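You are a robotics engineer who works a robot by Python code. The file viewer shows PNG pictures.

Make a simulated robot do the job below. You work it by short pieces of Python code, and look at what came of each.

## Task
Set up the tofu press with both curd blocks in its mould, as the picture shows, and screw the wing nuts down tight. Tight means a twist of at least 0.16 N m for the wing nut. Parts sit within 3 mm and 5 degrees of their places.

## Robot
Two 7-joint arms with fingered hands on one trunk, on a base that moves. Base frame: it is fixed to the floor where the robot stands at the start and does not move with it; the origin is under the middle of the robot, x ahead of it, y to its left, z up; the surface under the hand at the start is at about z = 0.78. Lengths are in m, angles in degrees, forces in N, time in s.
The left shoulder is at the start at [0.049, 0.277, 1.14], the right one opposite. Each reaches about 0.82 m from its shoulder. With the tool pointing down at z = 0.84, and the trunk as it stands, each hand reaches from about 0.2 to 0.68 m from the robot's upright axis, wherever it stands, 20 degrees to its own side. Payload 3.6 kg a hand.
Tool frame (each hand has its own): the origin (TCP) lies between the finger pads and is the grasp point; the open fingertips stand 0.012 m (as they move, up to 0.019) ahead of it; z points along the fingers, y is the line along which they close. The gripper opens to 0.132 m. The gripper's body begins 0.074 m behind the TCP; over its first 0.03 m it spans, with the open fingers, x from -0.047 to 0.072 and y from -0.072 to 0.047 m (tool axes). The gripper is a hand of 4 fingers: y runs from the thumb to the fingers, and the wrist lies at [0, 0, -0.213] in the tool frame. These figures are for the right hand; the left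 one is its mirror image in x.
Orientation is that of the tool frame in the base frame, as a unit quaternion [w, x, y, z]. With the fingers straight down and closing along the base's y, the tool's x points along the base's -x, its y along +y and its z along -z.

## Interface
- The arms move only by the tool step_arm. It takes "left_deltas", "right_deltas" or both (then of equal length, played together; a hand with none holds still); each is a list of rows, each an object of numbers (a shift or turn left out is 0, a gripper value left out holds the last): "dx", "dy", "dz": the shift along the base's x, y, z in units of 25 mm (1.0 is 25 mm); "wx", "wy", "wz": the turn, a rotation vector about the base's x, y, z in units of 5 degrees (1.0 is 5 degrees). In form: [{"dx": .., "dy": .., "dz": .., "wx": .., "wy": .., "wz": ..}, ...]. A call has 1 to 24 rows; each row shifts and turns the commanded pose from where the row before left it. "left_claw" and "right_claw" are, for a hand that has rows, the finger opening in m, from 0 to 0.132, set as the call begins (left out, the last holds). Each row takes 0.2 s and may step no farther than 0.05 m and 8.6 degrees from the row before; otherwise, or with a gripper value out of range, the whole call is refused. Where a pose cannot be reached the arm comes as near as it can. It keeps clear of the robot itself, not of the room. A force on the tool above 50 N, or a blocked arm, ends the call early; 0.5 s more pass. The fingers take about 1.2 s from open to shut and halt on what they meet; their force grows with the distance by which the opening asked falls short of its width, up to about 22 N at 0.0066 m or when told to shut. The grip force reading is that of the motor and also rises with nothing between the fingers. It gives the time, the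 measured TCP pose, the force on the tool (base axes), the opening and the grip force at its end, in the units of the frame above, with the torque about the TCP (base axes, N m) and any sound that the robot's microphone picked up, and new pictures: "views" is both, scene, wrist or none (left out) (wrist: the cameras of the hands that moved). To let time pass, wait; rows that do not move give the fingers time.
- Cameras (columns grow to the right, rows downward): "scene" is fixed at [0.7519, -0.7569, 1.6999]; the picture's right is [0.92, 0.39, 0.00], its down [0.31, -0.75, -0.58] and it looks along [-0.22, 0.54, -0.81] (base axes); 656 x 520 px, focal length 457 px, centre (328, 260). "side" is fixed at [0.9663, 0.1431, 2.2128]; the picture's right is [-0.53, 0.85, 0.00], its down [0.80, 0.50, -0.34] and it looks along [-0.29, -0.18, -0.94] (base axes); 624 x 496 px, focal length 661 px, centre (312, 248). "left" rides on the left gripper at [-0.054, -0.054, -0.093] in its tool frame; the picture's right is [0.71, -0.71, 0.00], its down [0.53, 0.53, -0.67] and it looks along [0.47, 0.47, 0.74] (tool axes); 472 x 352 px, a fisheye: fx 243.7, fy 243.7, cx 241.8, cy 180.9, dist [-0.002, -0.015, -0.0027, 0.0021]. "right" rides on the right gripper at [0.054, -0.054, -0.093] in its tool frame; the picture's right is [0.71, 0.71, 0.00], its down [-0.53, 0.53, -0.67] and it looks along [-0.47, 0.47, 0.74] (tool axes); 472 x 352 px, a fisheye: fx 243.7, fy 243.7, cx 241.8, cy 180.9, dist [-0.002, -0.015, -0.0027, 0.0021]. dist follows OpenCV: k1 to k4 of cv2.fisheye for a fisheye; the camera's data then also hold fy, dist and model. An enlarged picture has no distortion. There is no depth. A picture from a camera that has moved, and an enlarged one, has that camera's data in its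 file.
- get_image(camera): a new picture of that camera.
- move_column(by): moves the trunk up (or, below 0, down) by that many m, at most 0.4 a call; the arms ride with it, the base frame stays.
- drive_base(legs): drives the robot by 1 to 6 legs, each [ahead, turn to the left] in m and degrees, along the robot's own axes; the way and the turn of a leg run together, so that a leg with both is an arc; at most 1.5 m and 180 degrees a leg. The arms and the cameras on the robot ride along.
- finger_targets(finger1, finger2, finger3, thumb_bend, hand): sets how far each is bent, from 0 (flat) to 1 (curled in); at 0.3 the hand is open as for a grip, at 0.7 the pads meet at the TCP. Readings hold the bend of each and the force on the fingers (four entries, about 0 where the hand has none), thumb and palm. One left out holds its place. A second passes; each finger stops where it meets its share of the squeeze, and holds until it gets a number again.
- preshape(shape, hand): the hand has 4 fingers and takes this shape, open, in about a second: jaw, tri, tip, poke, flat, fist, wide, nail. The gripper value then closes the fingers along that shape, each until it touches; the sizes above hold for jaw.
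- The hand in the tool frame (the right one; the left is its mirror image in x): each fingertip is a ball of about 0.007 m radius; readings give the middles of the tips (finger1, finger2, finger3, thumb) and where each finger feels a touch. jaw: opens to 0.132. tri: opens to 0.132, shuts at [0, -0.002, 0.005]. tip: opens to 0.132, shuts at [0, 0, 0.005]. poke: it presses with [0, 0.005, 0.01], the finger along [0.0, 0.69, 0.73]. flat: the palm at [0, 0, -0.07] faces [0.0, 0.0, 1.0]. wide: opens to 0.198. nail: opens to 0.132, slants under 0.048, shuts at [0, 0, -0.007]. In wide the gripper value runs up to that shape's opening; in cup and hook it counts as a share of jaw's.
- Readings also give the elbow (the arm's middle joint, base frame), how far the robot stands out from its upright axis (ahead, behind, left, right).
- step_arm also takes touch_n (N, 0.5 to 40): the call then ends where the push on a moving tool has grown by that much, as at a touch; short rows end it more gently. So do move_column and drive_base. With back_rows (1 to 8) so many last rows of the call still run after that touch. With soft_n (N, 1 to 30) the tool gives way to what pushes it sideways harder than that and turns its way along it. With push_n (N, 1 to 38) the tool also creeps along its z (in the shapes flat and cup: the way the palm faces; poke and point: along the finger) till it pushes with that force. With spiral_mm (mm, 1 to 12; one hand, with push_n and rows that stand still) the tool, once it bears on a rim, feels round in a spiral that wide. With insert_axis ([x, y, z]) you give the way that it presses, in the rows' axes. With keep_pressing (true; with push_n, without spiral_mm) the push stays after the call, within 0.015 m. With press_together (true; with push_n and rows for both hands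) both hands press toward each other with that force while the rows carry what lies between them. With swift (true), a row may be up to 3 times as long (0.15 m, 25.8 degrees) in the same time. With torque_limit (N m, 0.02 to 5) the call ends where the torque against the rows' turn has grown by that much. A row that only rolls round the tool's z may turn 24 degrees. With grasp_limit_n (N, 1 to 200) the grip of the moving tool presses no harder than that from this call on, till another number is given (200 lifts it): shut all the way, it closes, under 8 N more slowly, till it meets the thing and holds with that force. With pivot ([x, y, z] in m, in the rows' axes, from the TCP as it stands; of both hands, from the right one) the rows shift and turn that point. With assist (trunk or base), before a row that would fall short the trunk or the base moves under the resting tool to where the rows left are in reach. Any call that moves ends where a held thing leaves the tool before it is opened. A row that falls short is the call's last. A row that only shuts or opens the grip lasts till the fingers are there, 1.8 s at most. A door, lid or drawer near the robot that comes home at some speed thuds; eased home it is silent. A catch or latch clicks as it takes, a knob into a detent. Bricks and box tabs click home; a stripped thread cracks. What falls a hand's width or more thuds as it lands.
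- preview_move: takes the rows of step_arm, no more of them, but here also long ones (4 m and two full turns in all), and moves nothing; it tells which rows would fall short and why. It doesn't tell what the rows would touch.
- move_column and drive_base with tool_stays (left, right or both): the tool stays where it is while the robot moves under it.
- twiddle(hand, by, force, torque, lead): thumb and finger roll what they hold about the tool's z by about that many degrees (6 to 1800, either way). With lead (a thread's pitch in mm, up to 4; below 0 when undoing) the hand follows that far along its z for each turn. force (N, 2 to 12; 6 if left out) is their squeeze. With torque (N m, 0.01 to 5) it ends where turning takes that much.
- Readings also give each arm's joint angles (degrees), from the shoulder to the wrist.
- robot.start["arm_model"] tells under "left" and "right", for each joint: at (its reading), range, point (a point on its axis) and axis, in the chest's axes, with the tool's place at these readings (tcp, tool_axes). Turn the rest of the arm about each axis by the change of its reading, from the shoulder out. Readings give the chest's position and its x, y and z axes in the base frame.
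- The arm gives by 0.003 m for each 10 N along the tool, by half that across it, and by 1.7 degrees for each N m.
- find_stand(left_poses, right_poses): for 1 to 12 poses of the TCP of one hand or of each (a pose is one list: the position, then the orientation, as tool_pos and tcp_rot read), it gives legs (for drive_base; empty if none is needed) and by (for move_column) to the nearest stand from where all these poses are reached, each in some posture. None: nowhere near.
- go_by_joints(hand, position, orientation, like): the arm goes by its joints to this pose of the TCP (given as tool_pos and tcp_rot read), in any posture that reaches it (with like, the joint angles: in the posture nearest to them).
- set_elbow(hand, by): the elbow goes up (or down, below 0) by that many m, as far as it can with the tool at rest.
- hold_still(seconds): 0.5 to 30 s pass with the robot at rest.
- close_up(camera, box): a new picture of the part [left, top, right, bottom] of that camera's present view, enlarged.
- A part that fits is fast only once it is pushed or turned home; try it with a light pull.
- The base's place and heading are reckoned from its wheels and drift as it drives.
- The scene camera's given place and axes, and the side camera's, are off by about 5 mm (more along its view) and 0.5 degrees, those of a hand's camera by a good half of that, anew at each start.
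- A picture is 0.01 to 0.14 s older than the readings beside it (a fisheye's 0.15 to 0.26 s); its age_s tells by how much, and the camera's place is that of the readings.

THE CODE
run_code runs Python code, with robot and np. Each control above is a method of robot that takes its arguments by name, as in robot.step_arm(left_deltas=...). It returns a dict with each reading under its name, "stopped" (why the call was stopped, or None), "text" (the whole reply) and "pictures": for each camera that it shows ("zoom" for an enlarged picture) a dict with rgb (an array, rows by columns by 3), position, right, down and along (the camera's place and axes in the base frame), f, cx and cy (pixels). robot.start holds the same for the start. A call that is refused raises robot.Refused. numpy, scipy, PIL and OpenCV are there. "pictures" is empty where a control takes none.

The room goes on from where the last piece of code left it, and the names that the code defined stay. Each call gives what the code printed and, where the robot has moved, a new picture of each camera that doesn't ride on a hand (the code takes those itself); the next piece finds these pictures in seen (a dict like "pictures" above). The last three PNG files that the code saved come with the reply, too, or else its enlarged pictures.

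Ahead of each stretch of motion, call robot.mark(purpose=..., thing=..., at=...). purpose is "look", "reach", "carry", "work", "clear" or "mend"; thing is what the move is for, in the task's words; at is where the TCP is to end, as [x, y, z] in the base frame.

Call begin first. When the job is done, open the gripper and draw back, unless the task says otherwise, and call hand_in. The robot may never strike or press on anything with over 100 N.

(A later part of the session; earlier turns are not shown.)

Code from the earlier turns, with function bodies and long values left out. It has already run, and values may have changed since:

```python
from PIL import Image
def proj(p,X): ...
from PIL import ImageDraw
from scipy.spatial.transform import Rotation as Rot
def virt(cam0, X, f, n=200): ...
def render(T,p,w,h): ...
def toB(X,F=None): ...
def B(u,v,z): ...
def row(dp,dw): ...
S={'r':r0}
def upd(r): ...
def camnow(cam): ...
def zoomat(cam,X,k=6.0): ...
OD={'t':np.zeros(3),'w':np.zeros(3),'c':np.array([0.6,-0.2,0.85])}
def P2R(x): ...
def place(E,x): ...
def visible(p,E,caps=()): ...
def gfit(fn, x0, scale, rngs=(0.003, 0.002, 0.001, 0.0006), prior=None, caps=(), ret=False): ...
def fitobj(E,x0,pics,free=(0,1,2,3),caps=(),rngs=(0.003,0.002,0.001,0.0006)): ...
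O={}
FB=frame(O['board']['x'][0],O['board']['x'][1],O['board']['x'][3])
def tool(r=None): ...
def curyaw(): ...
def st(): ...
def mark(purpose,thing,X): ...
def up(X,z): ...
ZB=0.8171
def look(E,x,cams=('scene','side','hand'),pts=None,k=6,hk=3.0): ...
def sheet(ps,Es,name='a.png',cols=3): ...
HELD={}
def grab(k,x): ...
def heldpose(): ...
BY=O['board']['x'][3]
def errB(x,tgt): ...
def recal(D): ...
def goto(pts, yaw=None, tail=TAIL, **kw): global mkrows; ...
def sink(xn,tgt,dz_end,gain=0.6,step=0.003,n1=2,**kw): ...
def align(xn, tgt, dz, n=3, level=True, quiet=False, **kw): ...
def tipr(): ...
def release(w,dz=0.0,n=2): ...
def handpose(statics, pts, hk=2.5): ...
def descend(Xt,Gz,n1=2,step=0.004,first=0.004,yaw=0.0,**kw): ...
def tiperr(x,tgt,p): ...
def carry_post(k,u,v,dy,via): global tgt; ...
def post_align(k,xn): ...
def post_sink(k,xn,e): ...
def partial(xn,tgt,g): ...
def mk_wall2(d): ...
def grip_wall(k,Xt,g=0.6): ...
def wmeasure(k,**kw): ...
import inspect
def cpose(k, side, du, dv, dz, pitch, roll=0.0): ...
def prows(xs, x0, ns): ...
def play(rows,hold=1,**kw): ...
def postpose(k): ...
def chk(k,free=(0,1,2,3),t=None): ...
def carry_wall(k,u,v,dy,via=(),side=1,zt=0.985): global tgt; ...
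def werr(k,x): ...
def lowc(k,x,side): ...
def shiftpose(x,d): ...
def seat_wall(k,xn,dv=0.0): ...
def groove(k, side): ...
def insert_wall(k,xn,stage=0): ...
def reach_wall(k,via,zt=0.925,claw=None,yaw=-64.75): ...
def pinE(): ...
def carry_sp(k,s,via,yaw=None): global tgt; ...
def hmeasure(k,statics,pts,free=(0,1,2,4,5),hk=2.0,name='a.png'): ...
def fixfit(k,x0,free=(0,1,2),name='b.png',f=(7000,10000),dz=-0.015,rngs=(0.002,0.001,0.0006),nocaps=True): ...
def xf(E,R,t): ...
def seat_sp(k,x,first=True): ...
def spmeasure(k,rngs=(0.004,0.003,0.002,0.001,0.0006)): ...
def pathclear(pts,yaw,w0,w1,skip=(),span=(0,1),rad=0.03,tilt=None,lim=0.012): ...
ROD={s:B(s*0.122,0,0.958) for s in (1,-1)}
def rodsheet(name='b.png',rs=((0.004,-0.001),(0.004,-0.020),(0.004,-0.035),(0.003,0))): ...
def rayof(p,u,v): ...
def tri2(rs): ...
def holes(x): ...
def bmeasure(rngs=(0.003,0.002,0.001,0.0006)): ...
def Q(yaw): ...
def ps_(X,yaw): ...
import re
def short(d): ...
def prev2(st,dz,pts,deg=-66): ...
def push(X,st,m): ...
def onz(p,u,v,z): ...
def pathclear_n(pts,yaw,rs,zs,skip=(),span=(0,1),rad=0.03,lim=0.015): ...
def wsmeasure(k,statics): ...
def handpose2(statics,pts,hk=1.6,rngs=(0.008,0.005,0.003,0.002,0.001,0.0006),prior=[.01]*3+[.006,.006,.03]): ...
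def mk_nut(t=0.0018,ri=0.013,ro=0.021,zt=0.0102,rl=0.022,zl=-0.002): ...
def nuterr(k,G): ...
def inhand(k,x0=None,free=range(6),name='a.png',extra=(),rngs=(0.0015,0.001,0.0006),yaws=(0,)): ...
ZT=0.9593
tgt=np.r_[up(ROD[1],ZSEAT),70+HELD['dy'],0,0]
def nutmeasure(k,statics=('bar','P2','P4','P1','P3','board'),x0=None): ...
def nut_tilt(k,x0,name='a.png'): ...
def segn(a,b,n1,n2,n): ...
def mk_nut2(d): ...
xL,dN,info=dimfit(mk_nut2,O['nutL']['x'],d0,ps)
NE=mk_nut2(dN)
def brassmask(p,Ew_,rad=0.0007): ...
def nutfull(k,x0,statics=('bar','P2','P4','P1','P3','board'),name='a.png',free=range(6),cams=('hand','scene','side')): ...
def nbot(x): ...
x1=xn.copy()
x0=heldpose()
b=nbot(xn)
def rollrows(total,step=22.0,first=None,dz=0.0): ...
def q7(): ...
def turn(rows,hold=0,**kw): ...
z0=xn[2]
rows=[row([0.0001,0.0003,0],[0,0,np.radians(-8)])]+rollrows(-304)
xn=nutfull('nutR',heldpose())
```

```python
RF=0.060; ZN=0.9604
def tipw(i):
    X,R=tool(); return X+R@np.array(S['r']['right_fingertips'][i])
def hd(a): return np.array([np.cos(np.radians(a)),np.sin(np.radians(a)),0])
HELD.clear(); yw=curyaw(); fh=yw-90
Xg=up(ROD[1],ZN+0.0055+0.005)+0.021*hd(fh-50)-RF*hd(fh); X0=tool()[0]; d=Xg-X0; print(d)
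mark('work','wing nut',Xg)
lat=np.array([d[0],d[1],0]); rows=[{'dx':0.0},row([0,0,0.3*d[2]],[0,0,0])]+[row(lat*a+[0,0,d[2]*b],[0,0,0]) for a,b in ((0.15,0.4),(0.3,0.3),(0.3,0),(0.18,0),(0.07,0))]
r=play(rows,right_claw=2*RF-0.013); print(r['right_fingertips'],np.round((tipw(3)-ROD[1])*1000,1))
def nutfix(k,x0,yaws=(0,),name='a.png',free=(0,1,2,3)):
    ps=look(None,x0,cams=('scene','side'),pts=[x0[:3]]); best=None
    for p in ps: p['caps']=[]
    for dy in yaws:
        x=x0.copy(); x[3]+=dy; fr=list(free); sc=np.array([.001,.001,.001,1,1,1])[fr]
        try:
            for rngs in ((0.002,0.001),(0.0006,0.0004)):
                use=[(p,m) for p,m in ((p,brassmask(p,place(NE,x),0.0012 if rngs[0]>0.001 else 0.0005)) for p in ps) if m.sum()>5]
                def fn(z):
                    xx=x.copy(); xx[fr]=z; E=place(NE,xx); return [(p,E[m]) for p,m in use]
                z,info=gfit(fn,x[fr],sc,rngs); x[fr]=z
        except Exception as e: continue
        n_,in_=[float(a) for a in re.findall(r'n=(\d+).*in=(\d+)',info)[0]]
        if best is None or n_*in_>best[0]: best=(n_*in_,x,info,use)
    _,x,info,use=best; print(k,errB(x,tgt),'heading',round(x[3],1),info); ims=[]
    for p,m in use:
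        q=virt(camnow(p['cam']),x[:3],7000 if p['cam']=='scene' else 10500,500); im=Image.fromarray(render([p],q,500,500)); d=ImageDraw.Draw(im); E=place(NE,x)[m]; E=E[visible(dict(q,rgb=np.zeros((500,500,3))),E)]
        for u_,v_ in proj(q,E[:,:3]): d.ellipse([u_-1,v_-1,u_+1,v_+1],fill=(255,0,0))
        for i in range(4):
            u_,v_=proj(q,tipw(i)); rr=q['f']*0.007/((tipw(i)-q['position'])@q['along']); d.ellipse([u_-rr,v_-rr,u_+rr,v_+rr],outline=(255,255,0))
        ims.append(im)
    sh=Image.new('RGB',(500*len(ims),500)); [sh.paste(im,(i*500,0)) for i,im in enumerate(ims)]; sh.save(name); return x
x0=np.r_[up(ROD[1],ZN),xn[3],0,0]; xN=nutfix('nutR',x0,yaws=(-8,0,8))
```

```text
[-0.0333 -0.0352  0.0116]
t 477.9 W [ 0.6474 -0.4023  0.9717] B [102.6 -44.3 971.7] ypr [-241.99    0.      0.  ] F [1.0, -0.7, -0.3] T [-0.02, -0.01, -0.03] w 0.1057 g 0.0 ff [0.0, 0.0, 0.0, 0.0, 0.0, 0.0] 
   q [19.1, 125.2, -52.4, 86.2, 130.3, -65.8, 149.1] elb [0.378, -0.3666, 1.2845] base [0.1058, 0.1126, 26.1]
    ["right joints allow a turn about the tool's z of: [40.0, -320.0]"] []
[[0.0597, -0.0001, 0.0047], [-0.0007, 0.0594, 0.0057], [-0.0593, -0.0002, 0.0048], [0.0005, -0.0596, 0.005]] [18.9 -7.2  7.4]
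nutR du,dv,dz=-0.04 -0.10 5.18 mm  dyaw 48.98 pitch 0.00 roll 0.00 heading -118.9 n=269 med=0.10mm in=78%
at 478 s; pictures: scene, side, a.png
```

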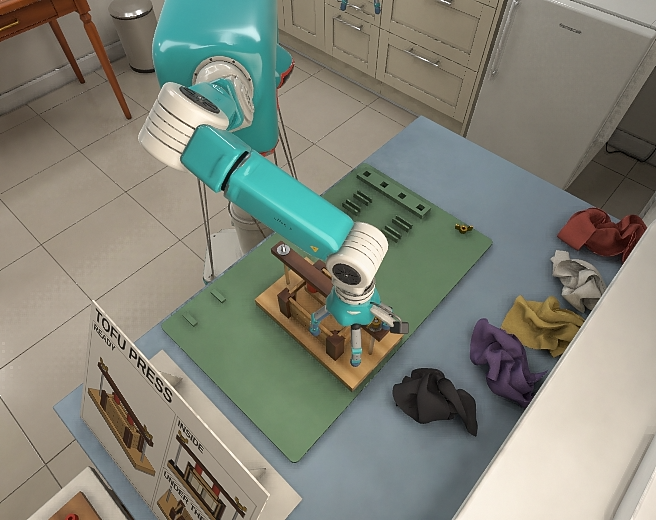

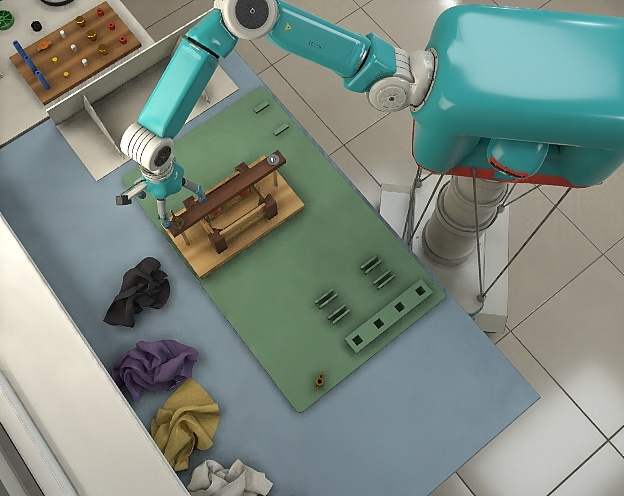

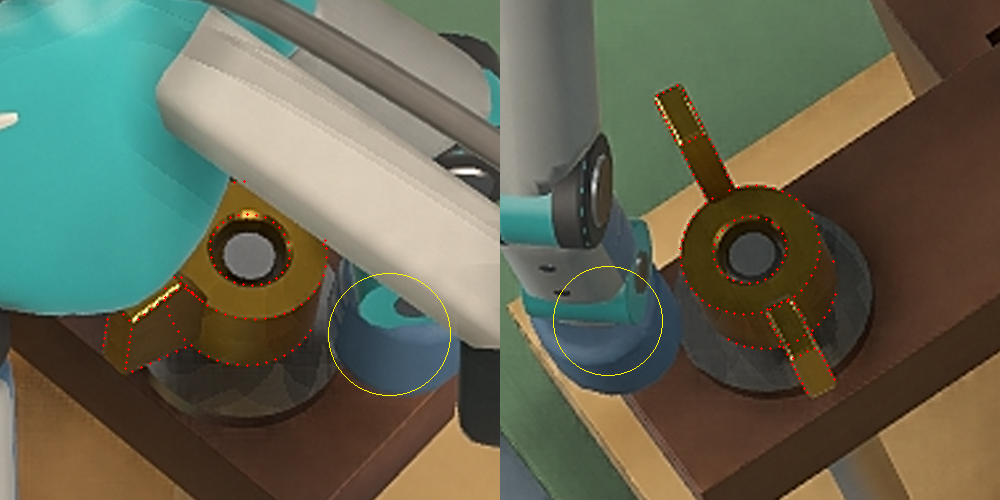

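```python
def circle(rod,fi,deg,rho=0.0195,dz=0.0,off=np.zeros(3),step=22.5,**kw):
    p=tipw(fi)+off-rod; a0=np.degrees(np.arctan2(p[1],p[0])); r0=np.hypot(p[0],p[1]); n=int(np.ceil(abs(deg)/step-1e-6)); Ri=Rot.from_rotvec(OD['w']).inv()
    P=[r0*hd(a0)]+[(rho+(r0-rho)*max(0,1-i/3))*hd(a0-deg*i/n)+[0,0,dz*i/n] for i in range(1,n+1)]
    rows=[row(Ri.apply(b-a),[0,0,0]) for a,b in zip(P[:-1],P[1:])]
    for i in range(0,n,24): r=upd(robot.step_arm(right_deltas=rows[i:i+24],**kw))
    st(); p=tipw(fi)-rod; print('   tip from',round(a0,1),'to',round(a0-deg,1),'is at',round(np.degrees(np.arctan2(p[1],p[0])),1),'rho',round(np.hypot(p[0],p[1])*1000,1),'z',round(p[2]*1000,1)); return r,a0-deg
r,a1=circle(ROD[1],3,540,dz=-0.002)
x0=xN.copy(); x0[3]=a1-28; x0[2]-=0.0016; xN2=nutfix('nutR',x0,yaws=(-30,-20,-10,0,10)); print('sank',(xN[2]-xN2[2])*1000,'turned',xN2[3]-(-118.9))
```

```text
t 483.2 W [ 0.6099 -0.3877  0.9677] B [ 62.3 -44.1 967.7] ypr [-241.89    0.12    0.2 ] F [-0.4, -0.7, 0.8] T [0.03, 0.04, -0.01] w 0.1066 g 0.1 ff [0.0, 0.1, 0.0, 0.0, 2.0, 0.0] 
   q [19.2, 132.7, -58.0, 97.4, 134.4, -58.3, 149.0] elb [0.3563, -0.3497, 1.3158] base [0.1058, 0.1126, 26.1]
    ["right joints allow a turn about the tool's z of: [40.0, -330.0]"] ['right_touch: [-, -, -, [-0.0032, -0.0634, 0.0047]]']
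   tip from -20.9 to -560.9 is at 162.2 rho 22.1 z 1.8
nutR du,dv,dz=-0.05 -0.08 3.58 mm  dyaw -63.82 pitch 0.00 roll 0.00 heading -591.7 n=274 med=0.08mm in=76%
sank 1.6068950639339663 turned -472.77190881888146
at 484 s; pictures: scene, side, a.png
```

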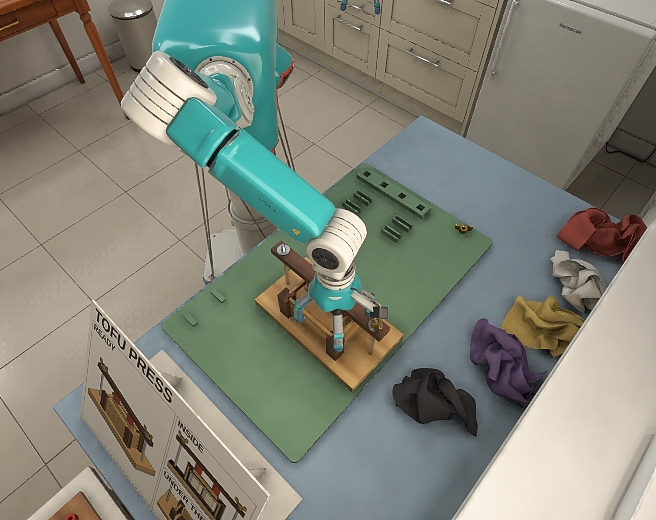

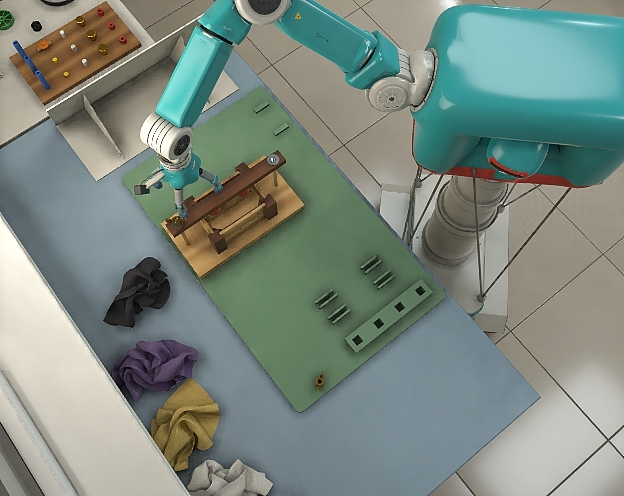

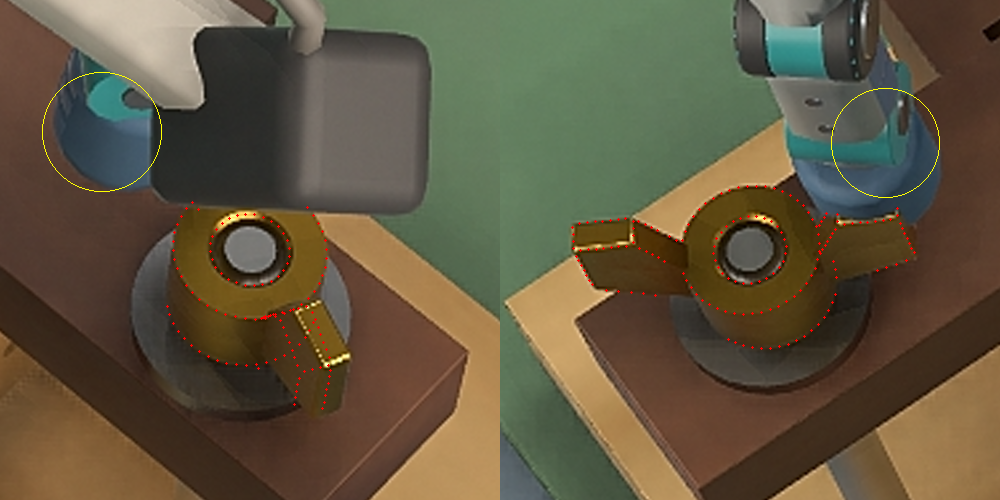

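```python
def barfit():
    x=O['bar']['x']; ps=look(None,x,cams=('scene','side'),pts=[x[:3]+P2R(x)@[s,0,0] for s in (-0.1,0.1)]); xq,info=fitobj(O['bar']['E'],x,ps,free=range(6))
    print('bar',np.round(toB(xq[:3])*1000,2),np.round(xq[3:]-[BY,0,0],2),'ends z',[round((xq[:3]+P2R(xq)@[s*0.122,0,0])[2]*1000,2) for s in (-1,1)],info); return xq
xq=barfit(); O['bar']['x']=xq
xw=chk('washR',free=(0,1,2)); print(xw[2]); O['washR']['x']=xw
P=xw[:3]; ims=[]
for cam in ('scene','side'):
    t=zoomat(cam,P); q=virt(camnow(cam),P,12000 if cam=='scene' else 17000,500); im=Image.fromarray(render([t],q,500,500)); d=ImageDraw.Draw(im)
    for dz_,col in ((0,(255,0,0)),(-0.0025,(0,255,0))):
        for a in range(0,360,10):
            u_,v_=proj(q,P+0.0129*hd(a)+[0,0,dz_]); d.ellipse([u_-1,v_-1,u_+1,v_+1],fill=col)
    ims.append(im)
sh=Image.new('RGB',(1000,500)); [sh.paste(im,(i*500,0)) for i,im in enumerate(ims)]; sh.save('b.png')
```

```text
bar [ -0.63   0.74 940.98] [ 0.18 -0.03 -0.27] ends z [np.float64(940.91), np.float64(941.06)] n=863 med=0.03mm in=90%
washR B [-122.49    0.43  126.95] [20.92  0.    0.  ] n=158 med=0.14mm in=87%
0.9440491080825071
at 484 s; pictures: b.png
```

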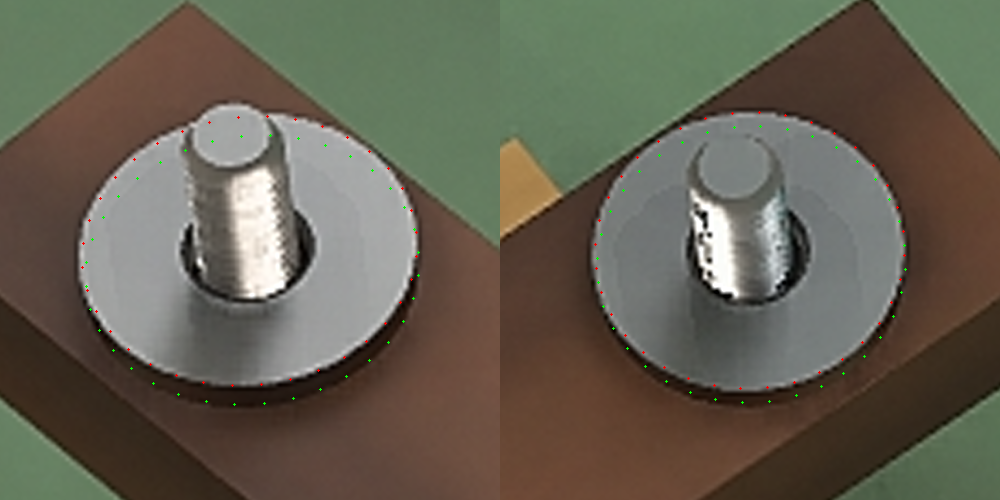

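```python
CS={'a':a1,'r':0.0195}
def circ2(deg,rho=0.0195,step=22.5,dz=None,**kw):
    a0,r0=CS['a'],CS['r']; n=int(np.ceil(abs(deg)/step-1e-6)); Ri=Rot.from_rotvec(OD['w']).inv(); dz=-0.00125*deg/360 if dz is None else dz
    P=[r0*hd(a0)]+[(rho+(r0-rho)*max(0,1-i/3))*hd(a0-deg*i/n)+[0,0,dz*i/n] for i in range(1,n+1)]
    rows=[row(Ri.apply(b-a),[0,0,0]) for a,b in zip(P[:-1],P[1:])]
    r=upd(robot.step_arm(right_deltas=rows,**kw)); CS.update(a=a0-deg,r=rho); st(); return r
ZC=0.9560
r=circ2(450,dz=-0.001)
x0=xN2.copy(); x0[3]-=450; x0[2]-=0.00156; xN3=nutfix('nutR',x0,yaws=(-20,-10,0,10,20)); print('sank',(xN2[2]-xN3[2])*1000,'turned',xN3[3]-xN2[3],'left mm',(xN3[2]-ZC)*1000)
p=tipw(3)-ROD[1]; print(np.round(p*1000,1))
left=(xN3[2]-ZC)/0.00125*360-90; print(left)
if abs(xN3[3]-xN2[3]+450)<25 and 200<left<480:
    r=circ2(left,dz=-0.001)
    x0=xN3.copy(); x0[3]-=left; x0[2]-=left/360*0.00125; xN4=nutfix('nutR',x0,yaws=(-20,-10,0,10,20)); print('sank',(xN3[2]-xN4[2])*1000,'turned',xN4[3]-xN3[3],'left mm',(xN4[2]-ZC)*1000)
```

```text
t 488.6 W [ 0.6349 -0.3747  0.967 ] B [ 81. -23. 967.] ypr [-241.73   -0.24    0.27] F [-1.5, -0.1, 0.4] T [0.05, 0.01, 0.08] w 0.1074 g 0.1 ff [0.0, 0.0, 0.0, 0.0, 1.8, 0.1] 
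   q [16.4, 128.3, -50.7, 93.2, 131.7, -62.0, 152.5] elb [0.3728, -0.3564, 1.3006] base [0.1058, 0.1126, 26.1]
    ["right joints allow a turn about the tool's z of: [40.0, -330.0]"] ['right_touch: [-, -, -, [0.0066, -0.0641, 0.0025]]']
nutR du,dv,dz=-0.02 0.04 2.01 mm  dyaw -144.02 pitch 0.00 roll 0.00 heading -1031.9 n=204 med=0.09mm in=85%
sank 1.5668308519368734 turned -440.19996621978214 left mm 1.511072839408989
[ 8.2 22.5  2. ]
345.1889777497888
t 492.3 W [ 0.6301 -0.383   0.9673] B [ 79.5 -32.5 967.3] ypr [-243.89    0.41    0.01] F [2.4, -14.9, 2.9] T [0.04, -0.19, -0.78] w 0.1058 g 0.0 ff [0.1, 0.1, 0.0, 0.1, 14.6, 0.1] 
   q [15.6, 130.0, -52.0, 94.2, 132.9, -60.1, 153.2] elb [0.3699, -0.3521, 1.3073] base [0.1058, 0.1126, 26.1]
    ["right joints allow a turn about the tool's z of: [40.0, -330.0]"] ['right_touch: [-, -, -, [-0.0042, -0.0569, 0.0054]]']
nutR du,dv,dz=-0.41 0.11 2.72 mm  dyaw -133.06 pitch 0.00 roll 0.00 heading -1380.9 n=77 med=0.19mm in=60%
sank -0.7076205059367568 turned -349.04303852570115 left mm 2.218693345345746
at 492 s; pictures: scene, side, a.png
```

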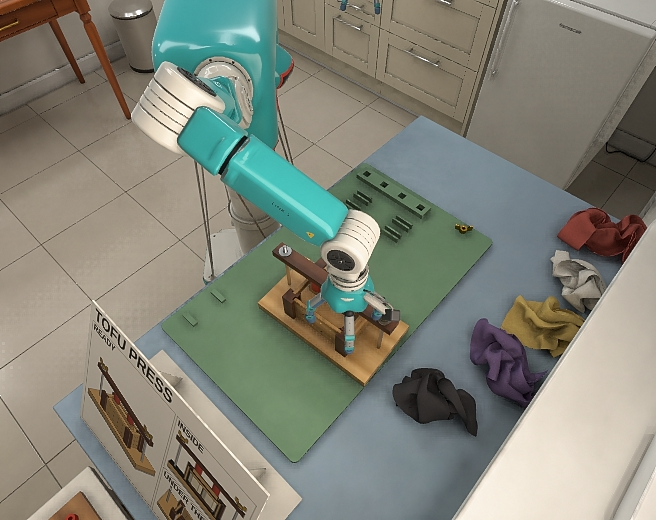

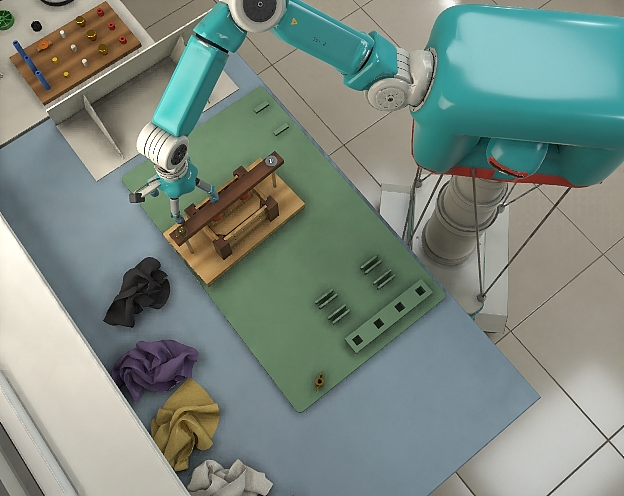

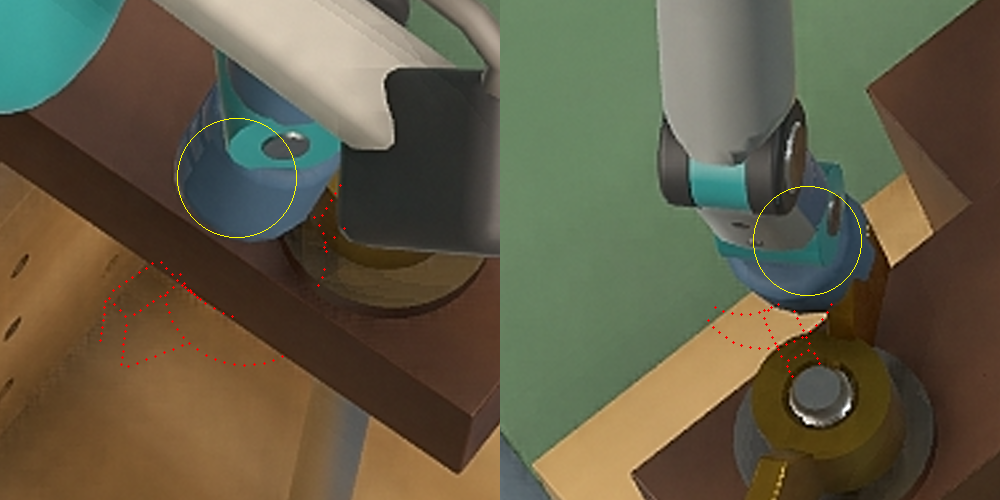

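```python
print([l for l in S['r']['text'].split('\n') if not l.startswith('left') and not l.startswith('right_')])
mark('mend','wing nut',tool()[0]+[0,-0.007,0])
r=play([row([0.0003,-0.0035,0],[0,0,0])]*2,hold=2)
def zoomsheet(Ps,fs,size=600,name='b.png',k=6):
    ims=[]
    for P,f_ in zip(Ps,fs):
        for cam in ('scene','side'):
            t=zoomat(cam,P,k); q=virt(camnow(cam),P,f_*(1 if cam=='scene' else 1.45),size); ims.append(Image.fromarray(render([t],q,size,size)))
    sh=Image.new('RGB',(2*size,size*len(Ps))); [sh.paste(im,((i%2)*size,(i//2)*size)) for i,im in enumerate(ims)]; sh.save(name)
zoomsheet([B(0,0.012,0.88)],[1700],size=700,name='a.png',k=3)
zoomsheet([B(0.125,0.022,0.95),B(-0.12,0.0,0.95)],[6000,6000],size=500)
```

```text
['clock: 492.3', "right joints allow a turn about the tool's z of: [40.0, -330.0]", 'trunk travel left (down, up): [-0.399, 0.276]', 'robot x, y, heading: [0.1058, 0.1126, 26.1]', 'stands out: [0.487, 0.261, 0.638, 0.752]', 'chest position: [0.1143, 0.1178, 1.1219]', 'chest axes: [[0.8968, 0.4407, -0.0381], [-0.441, 0.8975, 0.0013], [0.0347, 0.0156, 0.9993]]', 'stops so far: 1']
t 493.2 W [ 0.6282 -0.3863  0.9662] B [ 78.9 -36.2 966.2] ypr [-242.81    0.12    0.2 ] F [-2.2, -6.3, 0.5] T [-0.01, -0.05, -0.32] w 0.1078 g 0.2 ff [0.1, 0.0, 0.0, 0.1, 7.4, 0.0] 
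   q [15.8, 129.4, -52.5, 93.3, 133.1, -60.7, 151.3] elb [0.3727, -0.3528, 1.3068] base [0.1058, 0.1126, 26.1]
    ["right joints allow a turn about the tool's z of: [40.0, -330.0]"] ['right_mean force: [-1.81, -7.27, 1.11]', 'right_touch: [-, -, -, [-0.0036, -0.063, 0.0053]]']
at 493 s; pictures: scene, side, a.png, b.png
```

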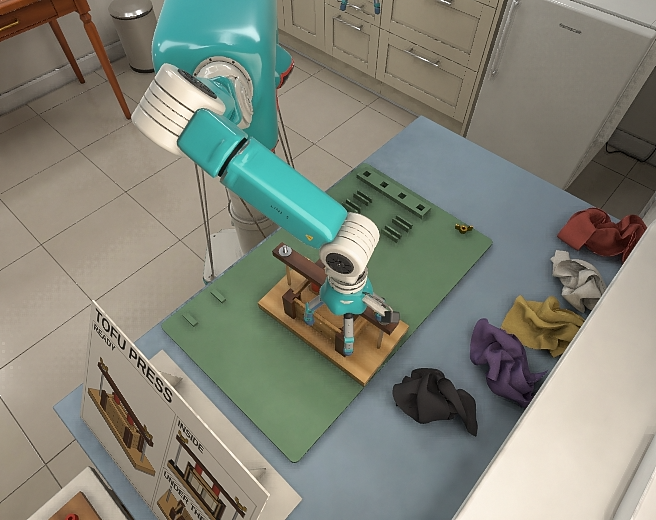

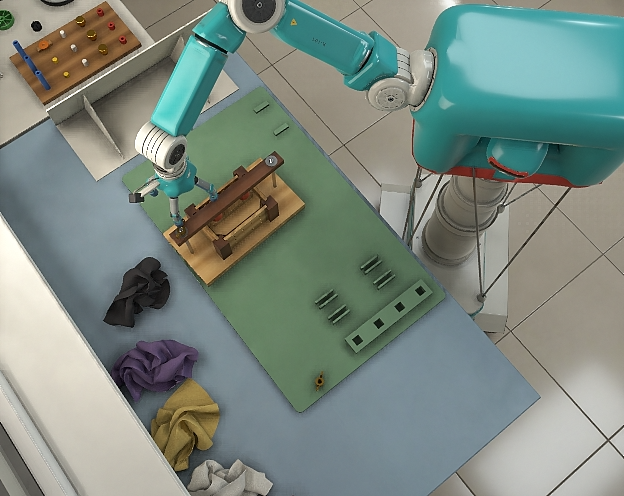

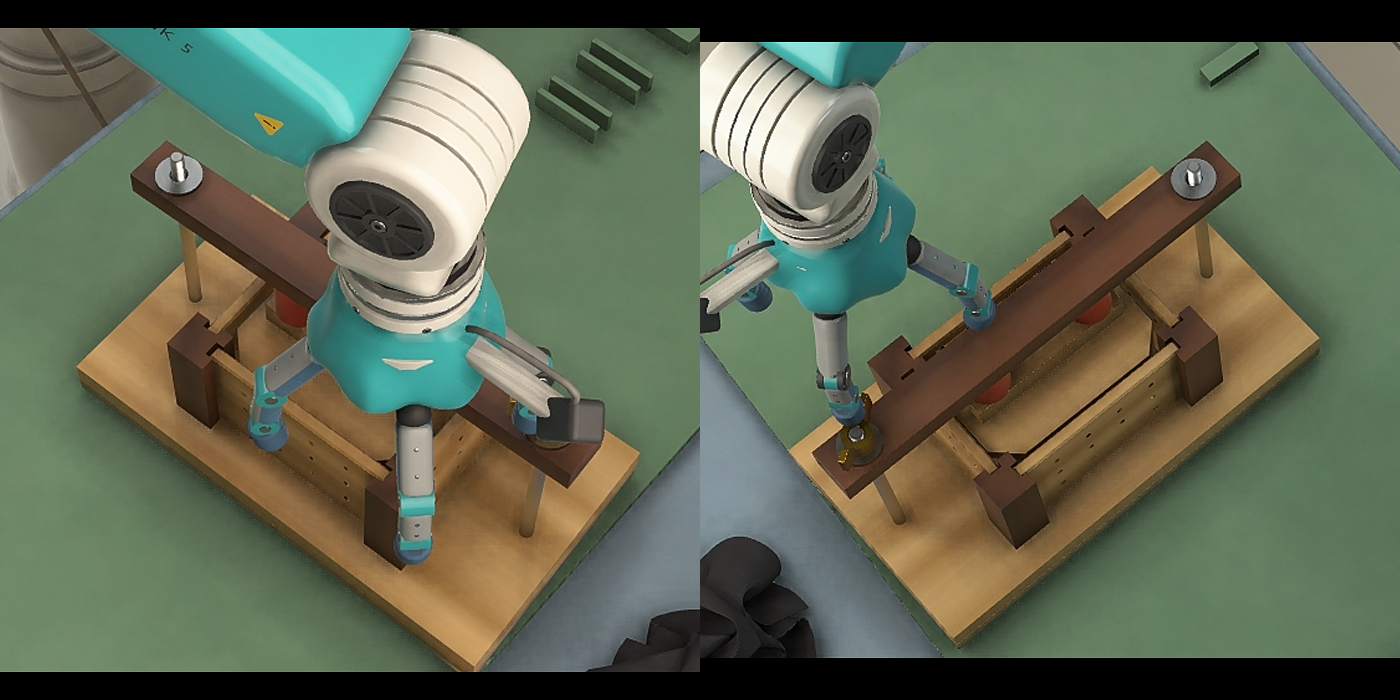

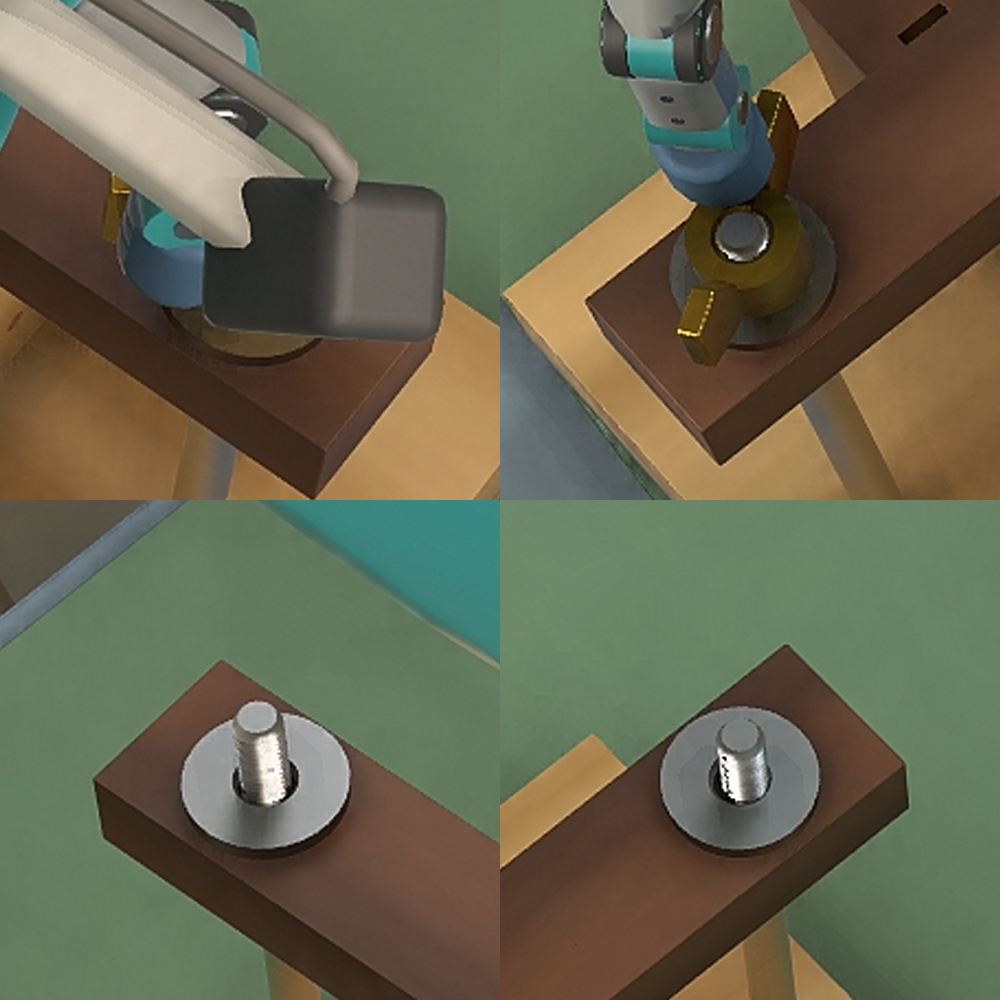

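```python
X0=tool()[0]; mark('mend','wing nut',X0+[-0.002,-0.009,0.04])
r=play([row([-0.001,-0.0045,0],[0,0,0])]*2+[row([0,0,0.008],[0,0,0]),row([0,0,0.016],[0,0,0]),row([0,0,0.016],[0,0,0])],hold=0)
OLD={k:O[k]['x'].copy() for k in O}; FB0=[np.array(a).copy() for a in FB]; BY0=BY; ROD0={s:ROD[s].copy() for s in ROD}
print(FB,O['board']['x']); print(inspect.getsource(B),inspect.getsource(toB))
# board pose from picked corners, then the edge fit
xb0=O['board']['x'].copy(); best=None
ps=look(None,xb0,cams=('scene','side'),pts=[B(-0.08,0.01,ZB),B(0.09,0.02,ZB)],k=4)
for du in (0.0,0.006):
    for dv in (0.008,0.014):
        for dth in (3,5):
            x=xb0.copy(); x[:3]+=du*FB[1]+dv*FB[2]; x[3]+=dth
            xq,info=fitobj(O['board']['E'],x,ps,free=(0,1,3),rngs=(0.006,0.003,0.002,0.001,0.0006)); sc=float(re.findall(r'in=(\d+)',info)[0])
            if best is None or sc>best[0]: best=(sc,xq,info)
xq,info=fitobj(O['board']['E'],best[1],ps,free=range(6)); print(errB(xq,xb0),info); sheet(ps,[place(O['board']['E'],xq)],cols=2); XB1=xq
```

```text
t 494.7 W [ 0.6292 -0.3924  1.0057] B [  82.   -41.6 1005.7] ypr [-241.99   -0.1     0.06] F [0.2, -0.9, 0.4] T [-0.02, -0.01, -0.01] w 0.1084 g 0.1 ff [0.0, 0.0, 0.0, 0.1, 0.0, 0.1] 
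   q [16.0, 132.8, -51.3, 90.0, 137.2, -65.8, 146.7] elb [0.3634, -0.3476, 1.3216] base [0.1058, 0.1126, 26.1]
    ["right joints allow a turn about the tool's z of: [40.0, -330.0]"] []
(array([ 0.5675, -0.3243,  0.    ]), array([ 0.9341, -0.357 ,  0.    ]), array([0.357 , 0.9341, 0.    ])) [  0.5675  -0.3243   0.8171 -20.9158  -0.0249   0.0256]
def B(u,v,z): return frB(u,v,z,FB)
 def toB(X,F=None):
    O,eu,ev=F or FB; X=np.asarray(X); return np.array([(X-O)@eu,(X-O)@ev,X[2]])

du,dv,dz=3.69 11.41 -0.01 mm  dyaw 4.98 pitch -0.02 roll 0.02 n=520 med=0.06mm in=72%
at 495 s; pictures: scene, side, a.png
```

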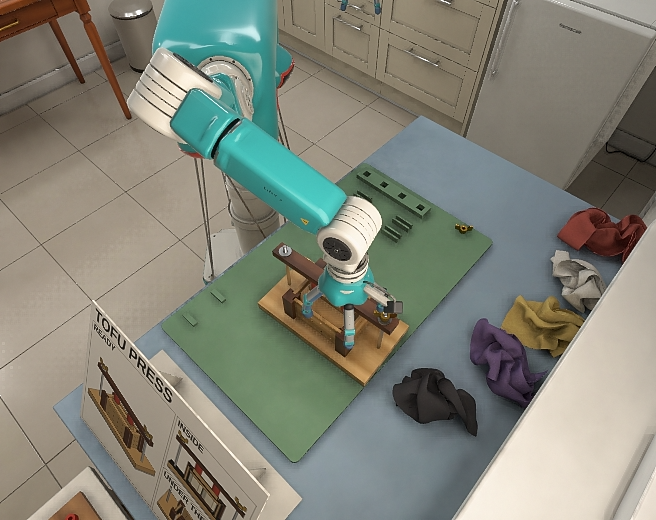

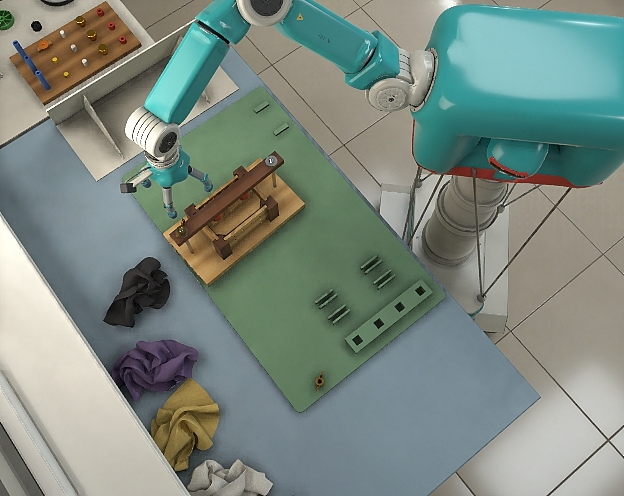

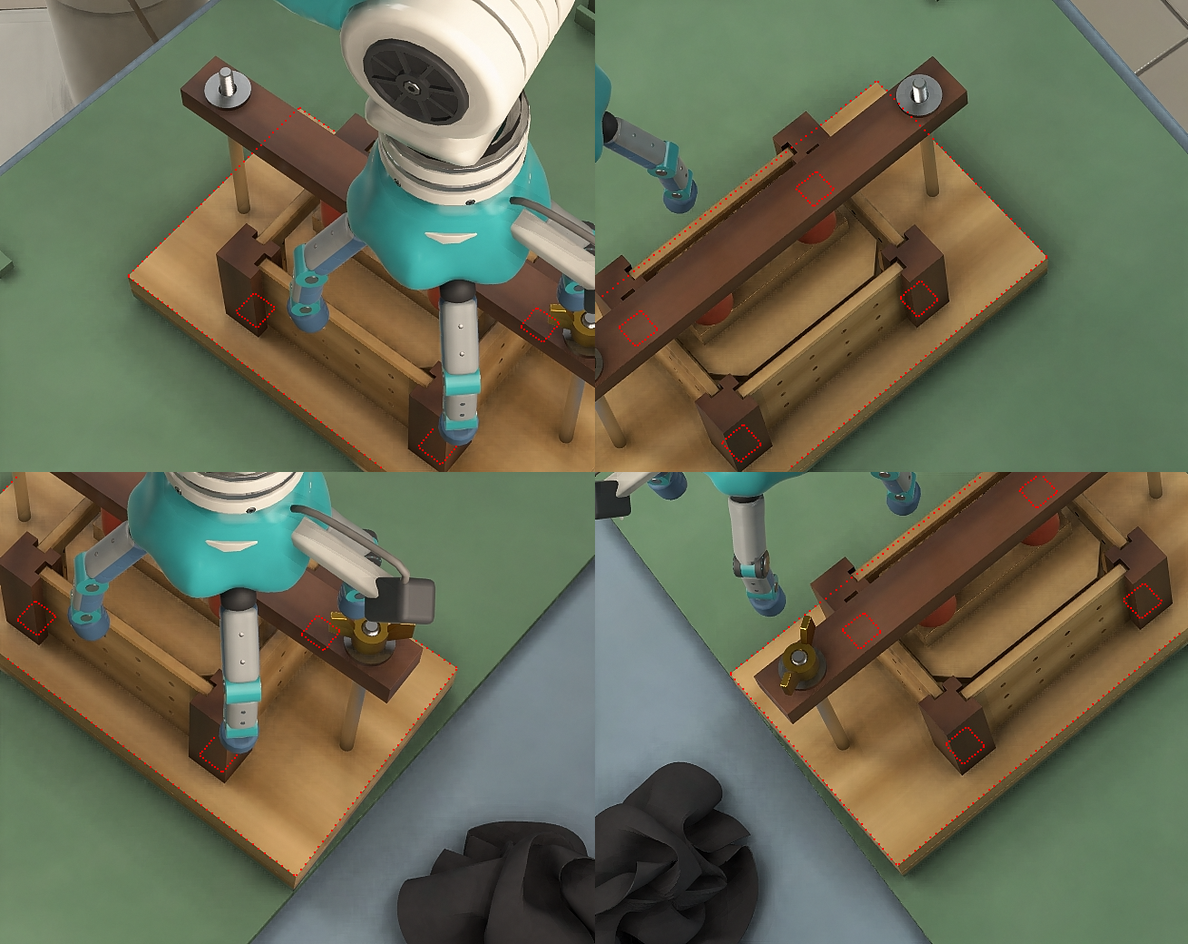

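```python
ASM=['board','slatL','slatR','slat3','curdL','curdR','lid','spL','spR','bar','washL','washR','P1','P2','P3','P4','W1','W2','W3','W4','nutR']
O['nutR']['x']=xN3.copy()
def reframe(xnew):
    global FB,BY
    xo=O['board']['x'].copy(); dth=xnew[3]-xo[3]; Rz=Rot.from_euler('z',dth,degrees=True).as_matrix()
    T=lambda P:up(np.r_[xnew[:2],0]+Rz@(np.r_[P[:2]-xo[:2],0]),P[2])
    for k in ASM: x=O[k]['x'].copy(); x[:3]=T(x[:3]); x[3]+=dth; O[k]['x']=x
    for s in ROD: ROD[s]=T(ROD[s])
    BY=O['board']['x'][3]; FB=(np.r_[O['board']['x'][:2],0],hd(BY),hd(BY+90))
reframe(XB1); print(FB,BY,ROD)
O['bar']['x']=barfit()
for k in ('P1','P2','P3','P4'): postpose(k)
chk('lid',free=(0,1,2,3)); chk('spL',free=(0,1)); chk('spR',free=(0,1)); O['washR']['x']=chk('washR',free=(0,1,2))
tgt=np.r_[up(ROD[1],ZC),0,0,0]
x0=np.r_[up(ROD[1],0.9565),10,0,0]; xN5=nutfix('nutR',x0,yaws=(-20,-10,0,10,20)); print('left mm',(xN5[2]-ZC)*1000, 'xN3 heading',xN3[3]%360,xN3[3]%180)
zoomsheet([up(ROD[1],0.950)],[12000],size=600)
```

```text
(array([ 0.575 , -0.3149,  0.    ]), array([ 0.9616, -0.2746,  0.    ]), array([0.2746, 0.9616, 0.    ])) -15.93905811067774 {1: array([ 0.6923, -0.3482,  0.9592]), -1: array([ 0.4574, -0.2813,  0.9591])}
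bar [  0.43  -0.13 941.03] [ 0.17 -0.03 -0.19] ends z [np.float64(940.95), np.float64(941.1)] n=919 med=0.04mm in=85%
P1 [-69.24  48.69 885.27] [-89.78  -0.03   0.25] n=202 med=0.04mm in=93%
P2 [ 68.99  48.89 885.76] [-180.07    0.25    0.03] n=235 med=0.03mm in=94%
P3 [-68.9  -48.84 887.06] [-0.05  0.07 -0.11] n=294 med=0.08mm in=85%
P4 [ 69.36 -48.98 887.22] [90.11  0.06 -0.  ] n=221 med=0.05mm in=90%
lid B [ 1.38 -0.6  78.17] [-0.26 -0.17  0.18] n=363 med=0.23mm in=60%
spL B [ 39.4   -1.59 107.94] [20.92  0.    0.  ] n=17 med=0.02mm in=88%
spR B [-36.53  -1.06 107.91] [20.92  0.    0.  ] n=27 med=0.06mm in=78%
washR B [-121.6    -0.44  126.98] [20.92  0.    0.  ] n=155 med=0.12mm in=87%
nutR du,dv,dz=-0.03 -0.02 0.80 mm  dyaw 17.81 pitch 0.00 roll 0.00 heading 17.8 n=326 med=0.12mm in=80%
left mm 0.8046980664391246 xN3 heading 48.128124961336425 48.128124961336425
at 495 s; pictures: a.png, b.png
```

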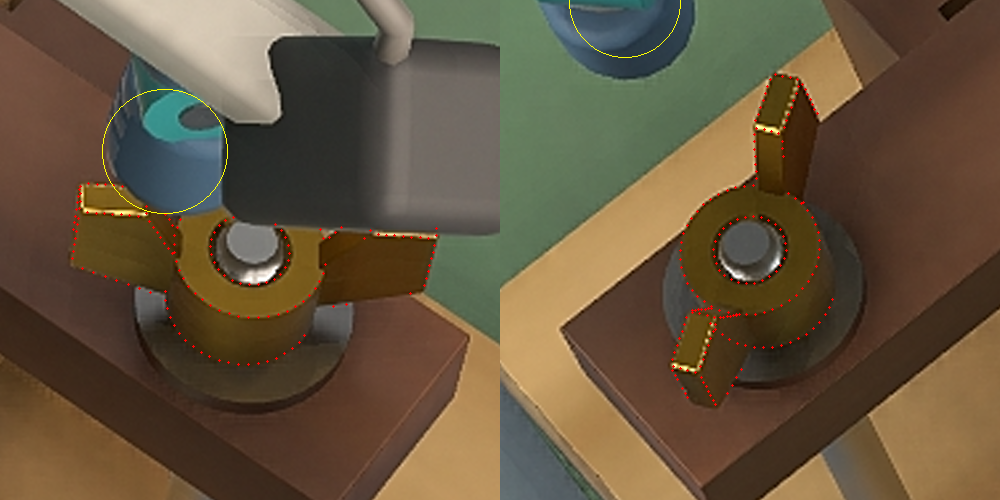

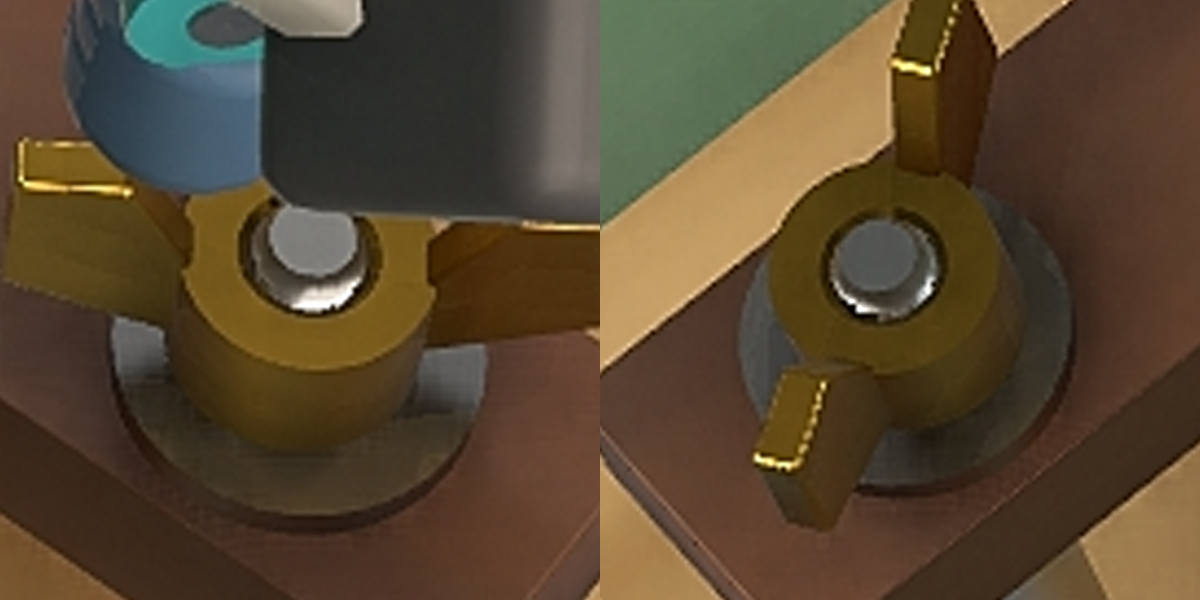

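```python
O['nutR']['x']=xN5.copy()
xq=O['nutL']['x']; G=up(xq[:3],0.8025); yw=xq[3]-135; X0=tool()[0]
pts=[B(0.07,0.12,1.0),up(G,0.89),up(G,0.824)]
m=pathclear(pts,yw,0.108,0.032,skip=('nutL',),span=(0.05,0.85)); assert m>2
mark('reach','wing nut',G)
goto(pts,yaw=yw,span=(0.05,0.85),claw=0.032,tail=[0.008,0.005,0.003,0.002]); print(tipr())
Xt,y=nuterr('nutL',G)
```

```text
{'wing': (7.8, 'tip2', 46, 47)}
t 500.6 W [0.7826 0.0451 0.8228] B [100.8 403.3 822.8] ypr [-119.37    0.      0.  ] F [-0.8, -1.0, 0.2] T [-0.02, 0.02, -0.05] w 0.0319 g 0.1 ff [0.0, 0.1, 0.0, 0.1, 0.0, 0.0] 
   q [60.4, 45.8, -47.2, 62.3, 69.2, -91.2, 77.7] elb [0.5686, -0.1471, 1.0427] base [0.1058, 0.1126, 26.1]
    ["right joints allow a turn about the tool's z of: [100.0, -250.0]"] []
   err [ 0.2  1.3 -1.2]
[22.3 22.9 22.1 23.5]
hand-cam shift [ 0.82 -0.55 -0.55] [0.24 0.01 0.13] n=157 med=0.06mm in=92%
true err [ 1.2  1.  19.7]
at 501 s; pictures: scene, side, a.png
```

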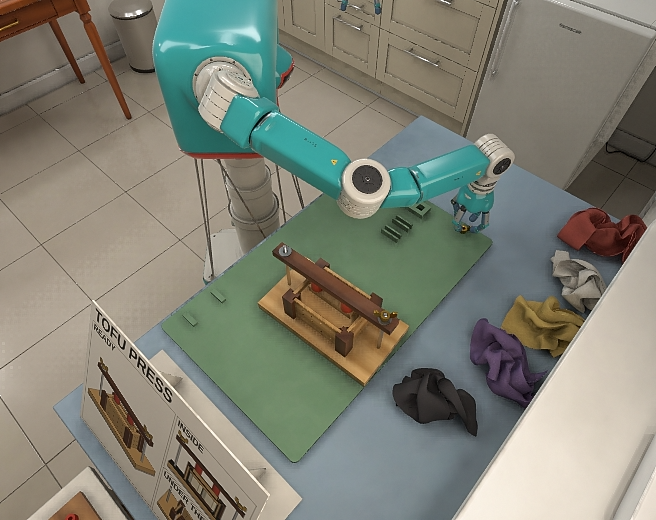

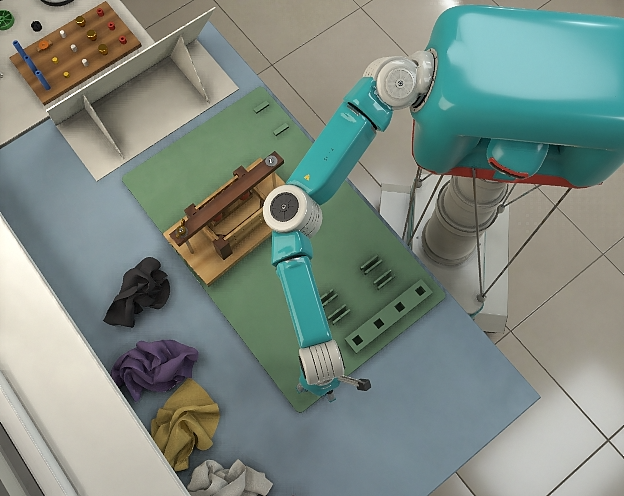

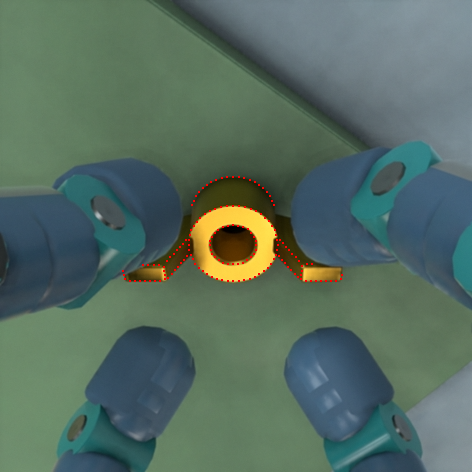

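```python
Xm=Xt.copy(); Xm[:2]=G[:2]+0.7*(Xt[:2]-G[:2]); Xm[2]=(Xt[2]+tool()[0][2])/2
d=G-Xm; rows=[row([d[0]/2,d[1]/2,-0.002],[0,0,0])]*2+[row([0,0,(d[2]+0.007)/3],[0,0,0])]*3+[row([0,0,-0.0012],[0,0,0])]*4
r=play(rows,hold=0,touch_n=1.5)
Xt,y=nuterr('nutL',G); print(tipr())
```

```text
t 502.7 W [0.7792 0.0441 0.8034] B [ 97.8 401.4 803.4] ypr [-119.37    0.      0.  ] F [0.4, -0.1, 0.3] T [-0.03, 0.02, -0.03] w 0.0319 g 0.0 ff [0.0, 0.0, 0.0, 0.0, 0.0, 0.0] 
   q [58.8, 44.8, -47.6, 61.2, 68.2, -89.1, 77.1] elb [0.5661, -0.1466, 1.0331] base [0.1058, 0.1126, 26.1]
    ["right joints allow a turn about the tool's z of: [100.0, -250.0]"] []
hand-cam shift [0.24 0.78 1.  ] [ 0.24 -0.04  0.13] n=191 med=0.09mm in=91%
true err [-2.8  0.2  1.9]
[22.3 22.9 22.1 23.5]
at 503 s; pictures: scene, side, a.png
```

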